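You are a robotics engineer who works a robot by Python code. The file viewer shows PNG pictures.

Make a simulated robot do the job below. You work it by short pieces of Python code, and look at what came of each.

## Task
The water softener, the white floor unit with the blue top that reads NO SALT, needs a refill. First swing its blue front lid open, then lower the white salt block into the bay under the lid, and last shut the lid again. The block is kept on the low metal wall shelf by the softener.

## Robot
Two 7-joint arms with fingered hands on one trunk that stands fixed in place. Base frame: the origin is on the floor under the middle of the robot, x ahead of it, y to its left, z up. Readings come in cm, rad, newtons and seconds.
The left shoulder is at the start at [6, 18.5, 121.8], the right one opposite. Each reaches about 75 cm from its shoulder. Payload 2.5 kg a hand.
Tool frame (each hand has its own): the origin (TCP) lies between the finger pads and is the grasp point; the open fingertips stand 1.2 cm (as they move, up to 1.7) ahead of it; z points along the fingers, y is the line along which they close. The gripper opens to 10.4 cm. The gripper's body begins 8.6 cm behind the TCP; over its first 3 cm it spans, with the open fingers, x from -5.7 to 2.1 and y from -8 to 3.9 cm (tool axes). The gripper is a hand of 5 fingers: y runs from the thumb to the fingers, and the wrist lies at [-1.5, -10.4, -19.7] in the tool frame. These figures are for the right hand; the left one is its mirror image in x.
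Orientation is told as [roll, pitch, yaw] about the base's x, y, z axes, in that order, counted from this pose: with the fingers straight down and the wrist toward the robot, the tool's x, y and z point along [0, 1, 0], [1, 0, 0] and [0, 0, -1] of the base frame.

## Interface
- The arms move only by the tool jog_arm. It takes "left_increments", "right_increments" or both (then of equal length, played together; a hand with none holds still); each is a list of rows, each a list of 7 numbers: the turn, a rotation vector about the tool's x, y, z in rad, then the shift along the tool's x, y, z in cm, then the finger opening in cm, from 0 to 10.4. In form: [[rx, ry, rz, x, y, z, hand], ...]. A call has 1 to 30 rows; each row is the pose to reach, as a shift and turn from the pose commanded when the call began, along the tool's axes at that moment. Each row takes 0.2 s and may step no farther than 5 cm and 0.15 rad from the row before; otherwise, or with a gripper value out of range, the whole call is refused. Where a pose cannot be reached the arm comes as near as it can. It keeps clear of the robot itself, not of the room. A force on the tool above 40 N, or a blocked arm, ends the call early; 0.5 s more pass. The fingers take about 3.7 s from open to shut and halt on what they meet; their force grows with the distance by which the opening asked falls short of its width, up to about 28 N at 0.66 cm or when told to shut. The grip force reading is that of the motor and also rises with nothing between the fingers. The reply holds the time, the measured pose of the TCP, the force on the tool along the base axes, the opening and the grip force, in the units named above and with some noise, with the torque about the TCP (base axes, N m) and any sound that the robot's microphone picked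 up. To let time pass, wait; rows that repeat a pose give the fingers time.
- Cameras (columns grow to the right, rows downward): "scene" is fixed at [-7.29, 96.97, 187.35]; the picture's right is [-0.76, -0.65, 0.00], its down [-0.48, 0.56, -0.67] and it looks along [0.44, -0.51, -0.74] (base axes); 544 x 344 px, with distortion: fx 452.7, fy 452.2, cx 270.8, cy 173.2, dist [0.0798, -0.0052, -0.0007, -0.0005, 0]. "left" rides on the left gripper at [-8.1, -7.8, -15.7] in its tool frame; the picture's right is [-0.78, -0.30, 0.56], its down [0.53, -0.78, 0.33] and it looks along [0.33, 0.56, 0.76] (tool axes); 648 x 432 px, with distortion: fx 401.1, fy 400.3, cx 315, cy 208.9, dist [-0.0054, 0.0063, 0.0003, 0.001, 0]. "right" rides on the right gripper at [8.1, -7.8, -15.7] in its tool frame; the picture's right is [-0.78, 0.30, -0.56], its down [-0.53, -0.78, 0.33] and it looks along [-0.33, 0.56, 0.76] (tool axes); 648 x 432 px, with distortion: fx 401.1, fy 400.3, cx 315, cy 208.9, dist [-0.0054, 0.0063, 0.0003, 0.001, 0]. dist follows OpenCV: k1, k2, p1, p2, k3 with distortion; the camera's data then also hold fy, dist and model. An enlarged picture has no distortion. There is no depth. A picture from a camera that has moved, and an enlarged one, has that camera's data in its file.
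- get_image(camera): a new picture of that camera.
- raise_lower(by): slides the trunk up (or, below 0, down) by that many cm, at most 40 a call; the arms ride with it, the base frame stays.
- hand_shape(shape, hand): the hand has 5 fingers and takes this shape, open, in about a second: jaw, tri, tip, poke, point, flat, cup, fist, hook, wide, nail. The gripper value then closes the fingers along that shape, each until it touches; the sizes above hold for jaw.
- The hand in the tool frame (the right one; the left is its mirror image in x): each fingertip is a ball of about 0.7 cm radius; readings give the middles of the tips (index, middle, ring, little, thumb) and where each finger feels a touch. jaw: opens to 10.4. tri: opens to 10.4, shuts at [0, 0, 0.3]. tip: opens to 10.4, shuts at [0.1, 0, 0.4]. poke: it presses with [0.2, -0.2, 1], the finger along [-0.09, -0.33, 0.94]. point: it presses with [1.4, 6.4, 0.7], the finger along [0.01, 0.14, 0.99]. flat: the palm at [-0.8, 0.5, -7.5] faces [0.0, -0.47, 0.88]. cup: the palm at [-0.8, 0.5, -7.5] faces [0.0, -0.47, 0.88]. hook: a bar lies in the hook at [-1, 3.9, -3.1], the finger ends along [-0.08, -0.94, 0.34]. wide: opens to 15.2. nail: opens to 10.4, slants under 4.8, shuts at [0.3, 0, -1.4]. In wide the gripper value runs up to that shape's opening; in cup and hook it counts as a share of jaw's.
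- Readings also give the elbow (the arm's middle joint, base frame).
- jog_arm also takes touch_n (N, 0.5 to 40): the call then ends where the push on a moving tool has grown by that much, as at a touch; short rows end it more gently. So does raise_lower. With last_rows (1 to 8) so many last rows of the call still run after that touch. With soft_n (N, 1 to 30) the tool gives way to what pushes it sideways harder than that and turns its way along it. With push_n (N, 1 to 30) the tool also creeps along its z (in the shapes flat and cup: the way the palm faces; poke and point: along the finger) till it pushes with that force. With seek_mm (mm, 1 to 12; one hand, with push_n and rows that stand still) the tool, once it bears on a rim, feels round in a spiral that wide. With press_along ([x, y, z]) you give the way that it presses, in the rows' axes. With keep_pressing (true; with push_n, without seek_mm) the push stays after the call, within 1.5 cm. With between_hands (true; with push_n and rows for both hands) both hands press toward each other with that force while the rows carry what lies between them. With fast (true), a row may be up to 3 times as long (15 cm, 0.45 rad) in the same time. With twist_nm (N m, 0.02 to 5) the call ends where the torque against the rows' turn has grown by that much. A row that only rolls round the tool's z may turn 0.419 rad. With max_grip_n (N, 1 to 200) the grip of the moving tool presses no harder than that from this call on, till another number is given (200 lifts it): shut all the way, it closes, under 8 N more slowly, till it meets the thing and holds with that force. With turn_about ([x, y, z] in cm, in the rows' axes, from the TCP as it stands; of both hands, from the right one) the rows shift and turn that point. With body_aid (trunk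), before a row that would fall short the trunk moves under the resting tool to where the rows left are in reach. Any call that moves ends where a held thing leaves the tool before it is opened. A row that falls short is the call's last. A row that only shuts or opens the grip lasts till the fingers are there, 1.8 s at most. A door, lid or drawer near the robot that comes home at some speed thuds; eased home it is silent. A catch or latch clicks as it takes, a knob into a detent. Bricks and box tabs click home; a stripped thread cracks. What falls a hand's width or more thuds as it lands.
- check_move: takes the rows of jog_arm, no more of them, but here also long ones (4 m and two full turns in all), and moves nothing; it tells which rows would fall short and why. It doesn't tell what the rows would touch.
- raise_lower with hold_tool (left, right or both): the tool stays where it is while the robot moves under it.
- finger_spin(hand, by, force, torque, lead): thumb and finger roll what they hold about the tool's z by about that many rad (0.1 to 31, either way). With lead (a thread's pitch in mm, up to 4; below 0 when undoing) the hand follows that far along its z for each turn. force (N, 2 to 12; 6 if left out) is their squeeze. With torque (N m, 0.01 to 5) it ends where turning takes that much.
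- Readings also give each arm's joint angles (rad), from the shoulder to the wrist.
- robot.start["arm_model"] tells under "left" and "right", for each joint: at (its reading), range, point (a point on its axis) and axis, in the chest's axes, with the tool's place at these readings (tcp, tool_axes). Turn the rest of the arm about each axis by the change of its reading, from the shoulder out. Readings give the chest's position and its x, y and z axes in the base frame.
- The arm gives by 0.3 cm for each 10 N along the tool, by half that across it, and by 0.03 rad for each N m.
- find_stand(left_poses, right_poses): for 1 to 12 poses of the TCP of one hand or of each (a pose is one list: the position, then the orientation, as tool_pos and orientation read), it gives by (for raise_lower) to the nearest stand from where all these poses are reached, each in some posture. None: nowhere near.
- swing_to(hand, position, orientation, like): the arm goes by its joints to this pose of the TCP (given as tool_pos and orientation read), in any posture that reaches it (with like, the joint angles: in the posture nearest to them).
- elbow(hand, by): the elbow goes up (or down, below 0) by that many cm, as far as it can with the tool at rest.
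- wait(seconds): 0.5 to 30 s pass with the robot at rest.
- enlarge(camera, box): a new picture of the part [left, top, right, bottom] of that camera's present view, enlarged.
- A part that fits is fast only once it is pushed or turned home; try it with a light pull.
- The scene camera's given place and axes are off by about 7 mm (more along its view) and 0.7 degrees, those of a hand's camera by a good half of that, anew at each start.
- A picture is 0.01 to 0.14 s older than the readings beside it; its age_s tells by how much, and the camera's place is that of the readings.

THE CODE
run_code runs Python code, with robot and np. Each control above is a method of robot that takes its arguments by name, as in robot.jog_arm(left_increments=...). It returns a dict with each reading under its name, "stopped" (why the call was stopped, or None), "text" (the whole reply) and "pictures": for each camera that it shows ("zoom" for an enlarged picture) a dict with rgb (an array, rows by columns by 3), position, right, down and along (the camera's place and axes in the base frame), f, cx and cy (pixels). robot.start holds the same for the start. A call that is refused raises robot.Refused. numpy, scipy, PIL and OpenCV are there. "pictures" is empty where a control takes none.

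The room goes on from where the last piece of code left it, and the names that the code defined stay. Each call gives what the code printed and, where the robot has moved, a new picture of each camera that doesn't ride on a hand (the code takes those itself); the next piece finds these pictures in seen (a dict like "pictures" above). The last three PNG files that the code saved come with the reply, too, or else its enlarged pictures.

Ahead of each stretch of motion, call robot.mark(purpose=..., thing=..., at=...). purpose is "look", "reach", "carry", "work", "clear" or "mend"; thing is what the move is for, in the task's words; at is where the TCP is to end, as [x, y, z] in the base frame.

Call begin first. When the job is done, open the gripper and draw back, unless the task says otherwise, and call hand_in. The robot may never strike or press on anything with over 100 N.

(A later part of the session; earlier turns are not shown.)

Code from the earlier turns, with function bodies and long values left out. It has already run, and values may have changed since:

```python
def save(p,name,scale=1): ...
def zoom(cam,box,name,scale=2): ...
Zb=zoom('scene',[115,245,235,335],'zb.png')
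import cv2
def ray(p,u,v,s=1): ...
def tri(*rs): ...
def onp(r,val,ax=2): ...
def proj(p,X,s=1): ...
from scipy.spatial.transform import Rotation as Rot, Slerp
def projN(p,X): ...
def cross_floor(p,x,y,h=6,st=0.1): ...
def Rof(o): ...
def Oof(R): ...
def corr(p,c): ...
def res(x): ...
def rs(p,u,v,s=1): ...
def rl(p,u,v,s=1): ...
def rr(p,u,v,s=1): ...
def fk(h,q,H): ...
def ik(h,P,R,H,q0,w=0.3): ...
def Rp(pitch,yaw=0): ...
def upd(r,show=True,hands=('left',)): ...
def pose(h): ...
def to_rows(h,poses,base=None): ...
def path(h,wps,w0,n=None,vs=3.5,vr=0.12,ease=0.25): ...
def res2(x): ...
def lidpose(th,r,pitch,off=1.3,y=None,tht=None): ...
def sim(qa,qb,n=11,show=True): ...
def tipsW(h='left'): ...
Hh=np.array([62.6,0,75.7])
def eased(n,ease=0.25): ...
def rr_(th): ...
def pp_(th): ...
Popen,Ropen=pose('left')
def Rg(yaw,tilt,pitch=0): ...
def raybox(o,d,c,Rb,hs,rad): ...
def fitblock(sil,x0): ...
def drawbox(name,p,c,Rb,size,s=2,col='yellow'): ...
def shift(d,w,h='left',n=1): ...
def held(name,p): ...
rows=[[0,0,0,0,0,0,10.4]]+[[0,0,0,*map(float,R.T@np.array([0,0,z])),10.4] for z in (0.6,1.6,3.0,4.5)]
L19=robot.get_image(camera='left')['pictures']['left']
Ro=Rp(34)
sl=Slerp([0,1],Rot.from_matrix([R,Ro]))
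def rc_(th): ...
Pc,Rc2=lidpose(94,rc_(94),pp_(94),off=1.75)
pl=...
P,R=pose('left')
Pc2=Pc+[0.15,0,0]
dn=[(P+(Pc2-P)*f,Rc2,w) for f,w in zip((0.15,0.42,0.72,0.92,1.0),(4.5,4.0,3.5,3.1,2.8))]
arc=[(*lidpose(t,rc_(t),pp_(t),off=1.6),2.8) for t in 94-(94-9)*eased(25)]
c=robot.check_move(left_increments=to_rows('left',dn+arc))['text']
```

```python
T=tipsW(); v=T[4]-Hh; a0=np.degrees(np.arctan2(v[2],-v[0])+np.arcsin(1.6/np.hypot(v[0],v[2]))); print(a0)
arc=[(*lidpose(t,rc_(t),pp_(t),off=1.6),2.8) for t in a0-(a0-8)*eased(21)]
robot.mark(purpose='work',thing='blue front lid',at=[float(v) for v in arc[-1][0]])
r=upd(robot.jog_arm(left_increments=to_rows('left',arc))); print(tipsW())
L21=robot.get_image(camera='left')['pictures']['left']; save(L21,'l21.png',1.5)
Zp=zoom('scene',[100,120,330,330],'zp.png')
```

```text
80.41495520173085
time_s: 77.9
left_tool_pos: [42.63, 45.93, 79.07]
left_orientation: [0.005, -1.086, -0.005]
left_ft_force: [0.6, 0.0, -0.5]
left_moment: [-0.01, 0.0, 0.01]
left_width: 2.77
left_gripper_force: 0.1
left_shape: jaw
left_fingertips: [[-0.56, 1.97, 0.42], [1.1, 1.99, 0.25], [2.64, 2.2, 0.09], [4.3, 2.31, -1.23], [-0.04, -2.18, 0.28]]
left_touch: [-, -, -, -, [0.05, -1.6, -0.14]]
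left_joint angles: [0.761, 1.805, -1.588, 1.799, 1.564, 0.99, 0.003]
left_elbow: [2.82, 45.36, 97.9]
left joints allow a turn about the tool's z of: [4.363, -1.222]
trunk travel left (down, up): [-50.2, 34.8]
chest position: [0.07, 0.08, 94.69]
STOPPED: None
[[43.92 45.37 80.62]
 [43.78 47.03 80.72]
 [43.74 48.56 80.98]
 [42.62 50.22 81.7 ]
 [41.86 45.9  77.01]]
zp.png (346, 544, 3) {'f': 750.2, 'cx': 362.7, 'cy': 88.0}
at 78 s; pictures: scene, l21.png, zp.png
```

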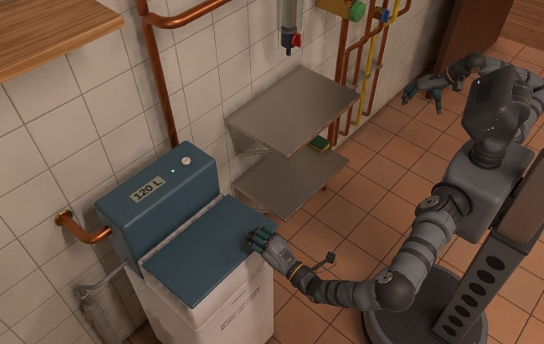

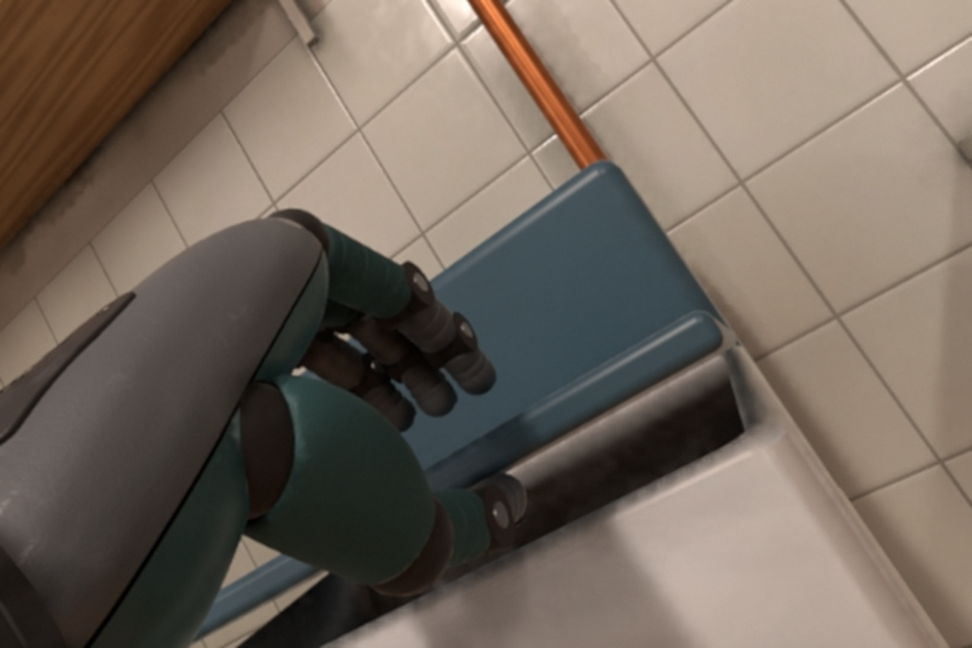

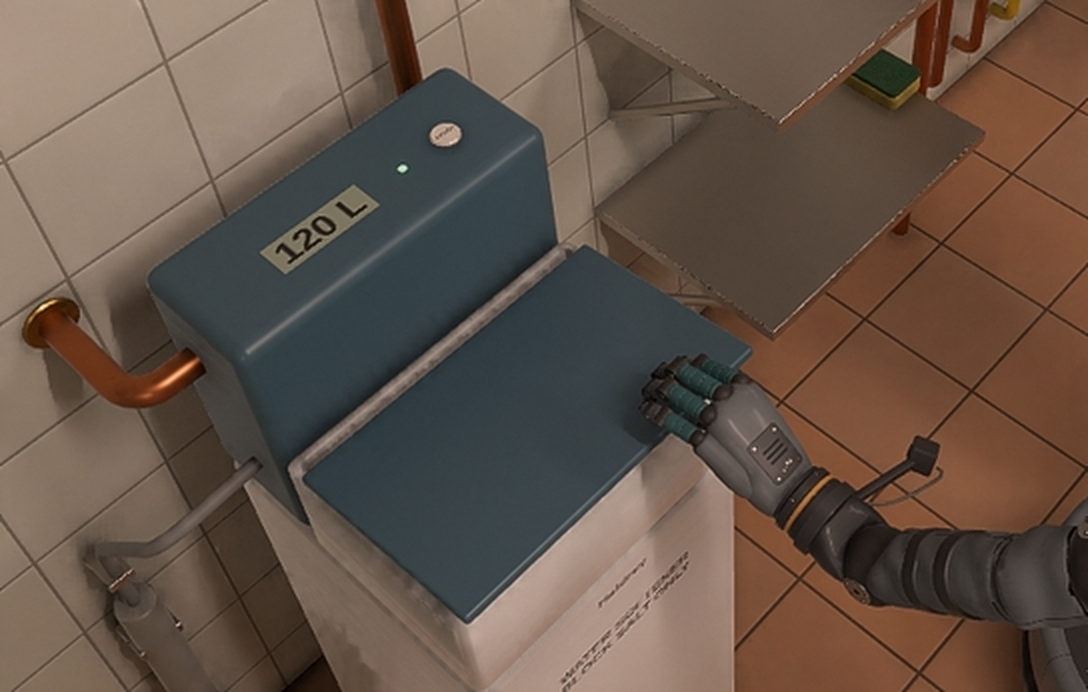

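```python
rows=shift([-0.05,0,-4.2],2.8,n=12)
print(robot.check_move(left_increments=rows)['text'])
robot.mark(purpose='work',thing='blue front lid',at=[42.6,45.9,75.4])
r=upd(robot.jog_arm(left_increments=rows,touch_n=3.5)); print(tipsW())
L22=robot.get_image(camera='left')['pictures']['left']; save(L22,'l22.png',2)
P,R=pose('left')
pl=path('left',[(P+[-0.6,0,0.55],R,3.4),(P+[-6,0,1.0],R,5.5),([33,42,84],Rp(45),10.4)],2.8,vs=1.6,vr=0.07)
print(len(pl),robot.check_move(left_increments=to_rows('left',pl))['text'])
for p,R_,w in pl: print(p,round(w,1),p+R_@[1,w/2+.6,.4],p+R_@[0,-w/2-.8,.3])
```

```text
every row is in reach
left fingertips at the last pose, as now bent (base frame): [[44.1, 45.3, 76.5], [44.0, 47.0, 76.6], [43.9, 48.6, 76.8], [42.8, 50.2, 77.6], [42.0, 45.9, 72.8]]
time_s: 81.1
left_tool_pos: [42.7, 45.82, 75.14]
left_orientation: [0.007, -1.088, -0.006]
left_ft_force: [-0.6, -0.9, 2.0]
left_moment: [0.02, -0.03, 0.02]
left_width: 2.94
left_gripper_force: 0.1
left_shape: jaw
left_fingertips: [[-0.67, 2.22, 0.36], [1.05, 2.13, 0.44], [2.64, 2.2, 0.09], [4.3, 2.31, -1.23], [-0.04, -2.18, 0.28]]
left_touch: [[-0.62, 1.58, 0.7], [1.12, 1.66, 0.66], -, -, -]
left_joint angles: [0.719, 1.691, -1.646, 1.698, 1.567, 1.089, -0.012]
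left_elbow: [5.15, 45.32, 95.82]
left joints allow a turn about the tool's z of: [4.363, -1.222]
trunk travel left (down, up): [-50.2, 34.8]
chest position: [0.04, 0.05, 94.69]
stopped in row 12 (left hand): the force on the tool changed by as much as was asked; the commanded pose now lies on the row's line, as far along as the tool got
STOPPED: stopped in row 12 (left hand): the force on the tool changed by as much as was asked; the commanded pose now lies on the row's line, as far along as the tool got
[[44.05 45.14 76.94]
 [44.08 46.86 76.83]
 [43.8  48.45 77.06]
 [42.68 50.11 77.77]
 [41.94 45.79 73.08]]
14 every row is in reach
left fingertips at the last pose, as now bent (base frame): [[34.9, 41.5, 85.2], [34.9, 43.2, 85.2], [34.7, 44.8, 85.4], [33.9, 46.4, 86.5], [31.8, 42.1, 82.2]]
[42.5  45.82 75.37] 3.0 [43.84 46.81 77.06] [41.7  45.83 73.18]
[41.97 45.82 75.72] 3.5 [43.41 46.81 77.61] [41.05 45.83 73.33]
[40.88 45.82 75.86] 4.0 [42.44 46.81 77.98] [39.84 45.83 73.24]
[39.26 45.82 75.94] 4.5 [40.94 46.81 78.29] [38.1  45.83 73.09]
[37.7  45.82 76.01] 5.0 [39.5  46.81 78.58] [36.43 45.83 72.95]
[36.6  45.82 76.17] 5.6 [38.54 46.81 78.98] [35.18 45.83 72.86]
[35.76 45.67 76.61] 6.2 [38.   46.67 79.61] [34.02 45.68 73.09]
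[34.97 45.32 77.4 ] 6.9 [37.53 46.31 80.58] [32.88 45.33 73.68]
[34.26 44.78 78.5 ] 7.6 [37.18 45.78 81.85] [31.79 44.79 74.58]
[33.67 44.1  79.87] 8.4 [36.98 45.1  83.38] [30.79 44.1  75.77]
[33.25 43.31 81.43] 9.2 [36.98 44.3  85.08] [29.92 43.31 77.17]
[33.06 42.63 82.76] 9.8 [37.13 43.63 86.5 ] [29.37 42.63 78.39]
[33.01 42.18 83.64] 10.2 [37.3  43.18 87.44] [29.07 42.18 79.21]
[33. 42. 84.] 10.4 [37.38 43.   87.82] [28.97 42.   79.55]
at 81 s; pictures: scene, l22.png
```

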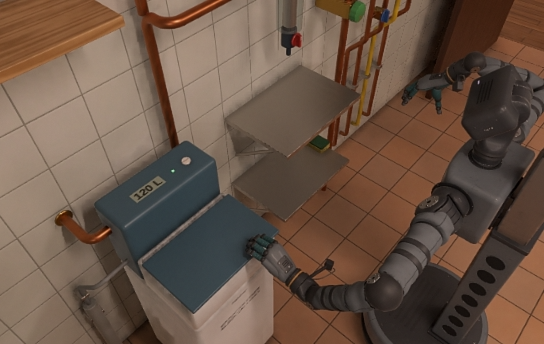

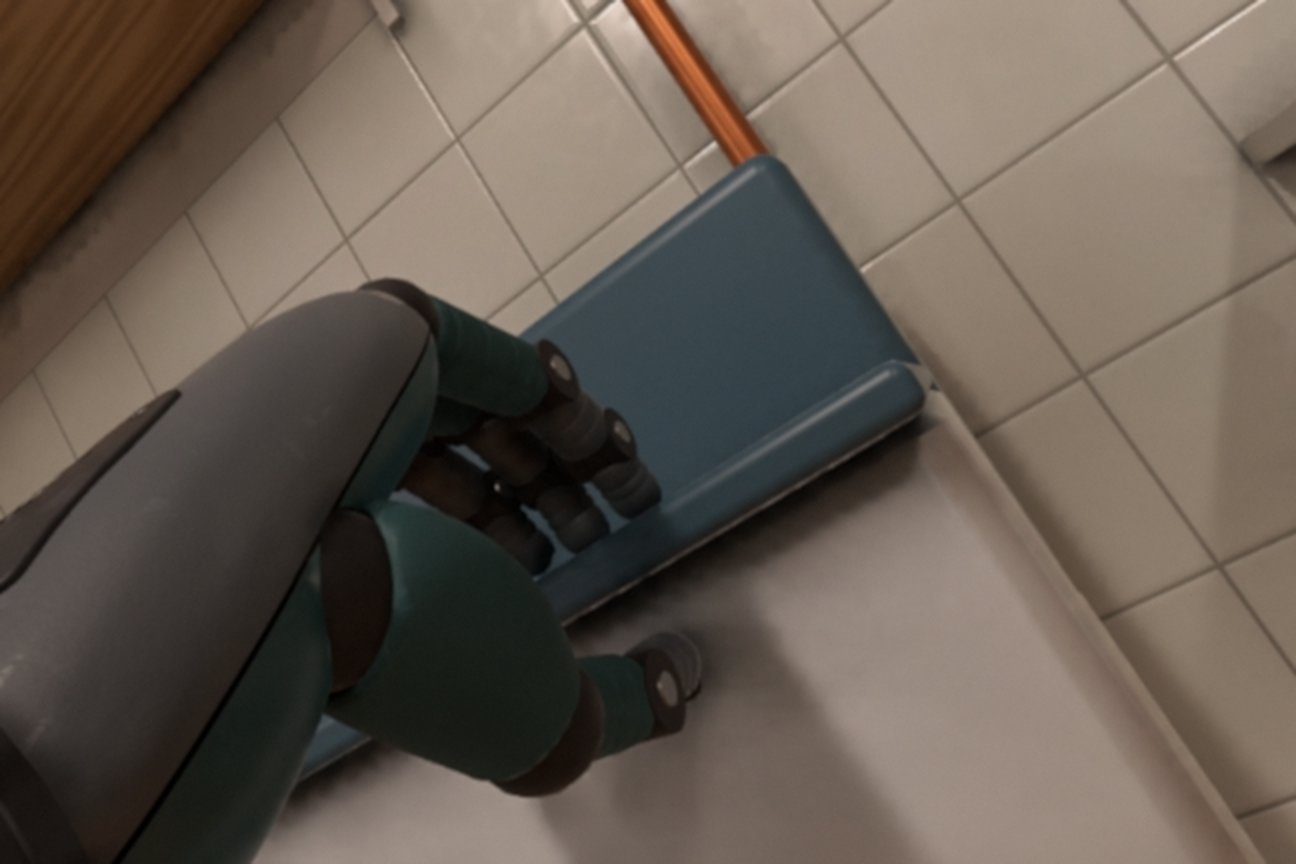

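```python
pl2=path('left',[(P+[-0.6,0,0.55],R,3.4),(P+[-6,0,1.0],R,5.5),([29.5,45.5,79],Rp(50),10.4)],2.8,vs=1.5,vr=0.07)
if robot.check_move(left_increments=to_rows('left',pl2))['text'].startswith('every'): pl=pl2
robot.mark(purpose='clear',thing='blue front lid',at=[float(v) for v in pl[-1][0]])
r=upd(robot.jog_arm(left_increments=to_rows('left',pl))); print(tipsW())
Zb2=zoom('scene',[115,245,235,335],'zb2.png')
print('diff to start',np.abs(cv2.GaussianBlur(Zb2['rgb'].astype(float),(5,5),0)-cv2.GaussianBlur(Zb['rgb'].astype(float),(5,5),0)).mean())
Zp=zoom('scene',[60,20,400,340],'zp.png')
```

```text
time_s: 84.4
left_tool_pos: [29.56, 45.74, 78.94]
left_orientation: [-0.002, -0.876, 0.002]
left_ft_force: [0.4, 1.0, -0.5]
left_moment: [0.01, -0.03, -0.04]
left_width: 9.75
left_gripper_force: 0.1
left_shape: jaw
left_fingertips: [[-0.59, 5.69, 0.4], [1.13, 5.84, 0.36], [2.83, 6.02, -0.04], [4.25, 5.56, -1.8], [-0.04, -5.9, 0.11]]
left_joint angles: [0.531, 2.199, -1.738, 2.053, 1.412, 1.145, 0.154]
left_elbow: [-1.24, 41.51, 106.59]
left joints allow a turn about the tool's z of: [4.189, -1.047]
trunk travel left (down, up): [-50.2, 34.8]
chest position: [0.07, 0.12, 94.71]
STOPPED: None
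[[33.51 45.16 83.06]
 [33.57 46.88 83.19]
 [33.38 48.58 83.59]
 [31.73 50.   84.36]
 [25.87 45.69 74.34]]
zb2.png (346, 544, 3) {'f': 1751.4, 'cx': 638.4, 'cy': -275.1}
diff to start 1.8336317643251303
zp.png (346, 544, 3) {'f': 493.5, 'cx': 294.0, 'cy': 165.3}
at 85 s; pictures: scene, zb2.png, zp.png
```

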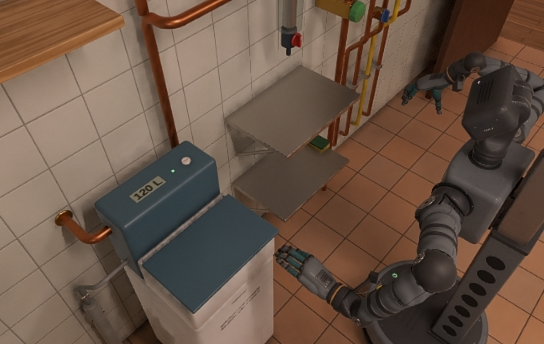

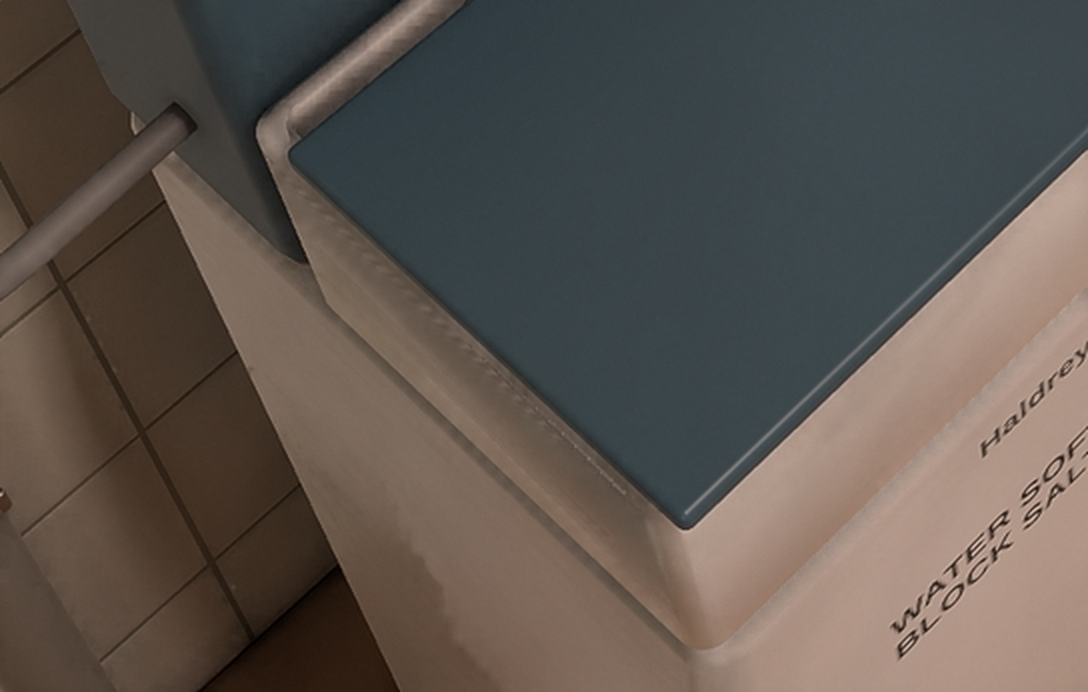

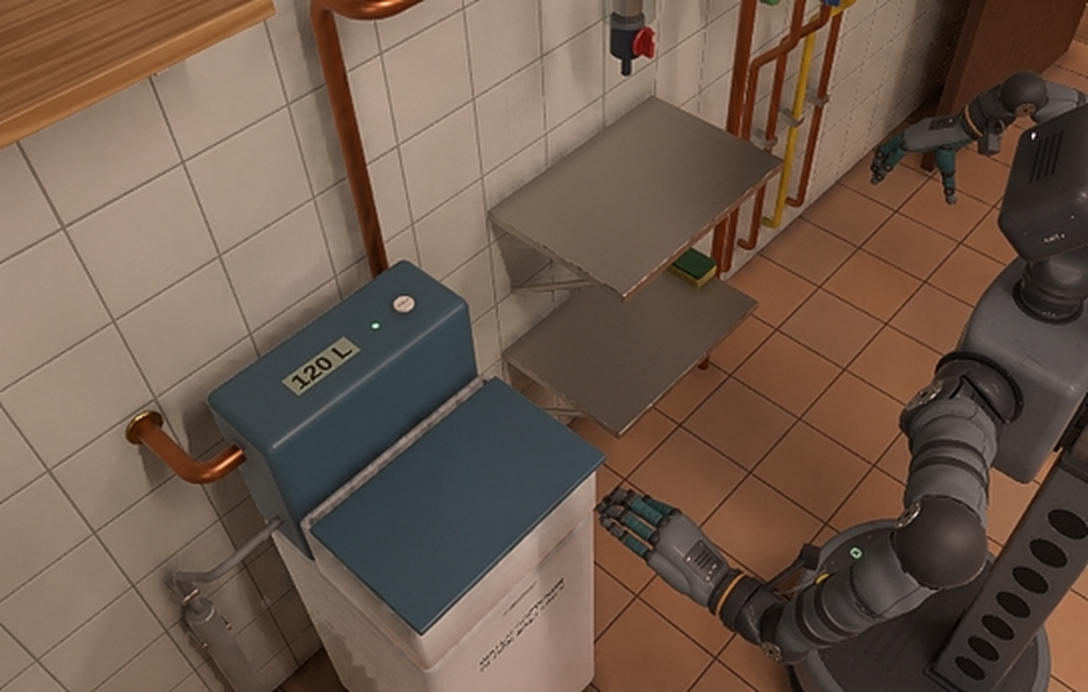

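Request:
hand_in()

```text
Handed in.
```

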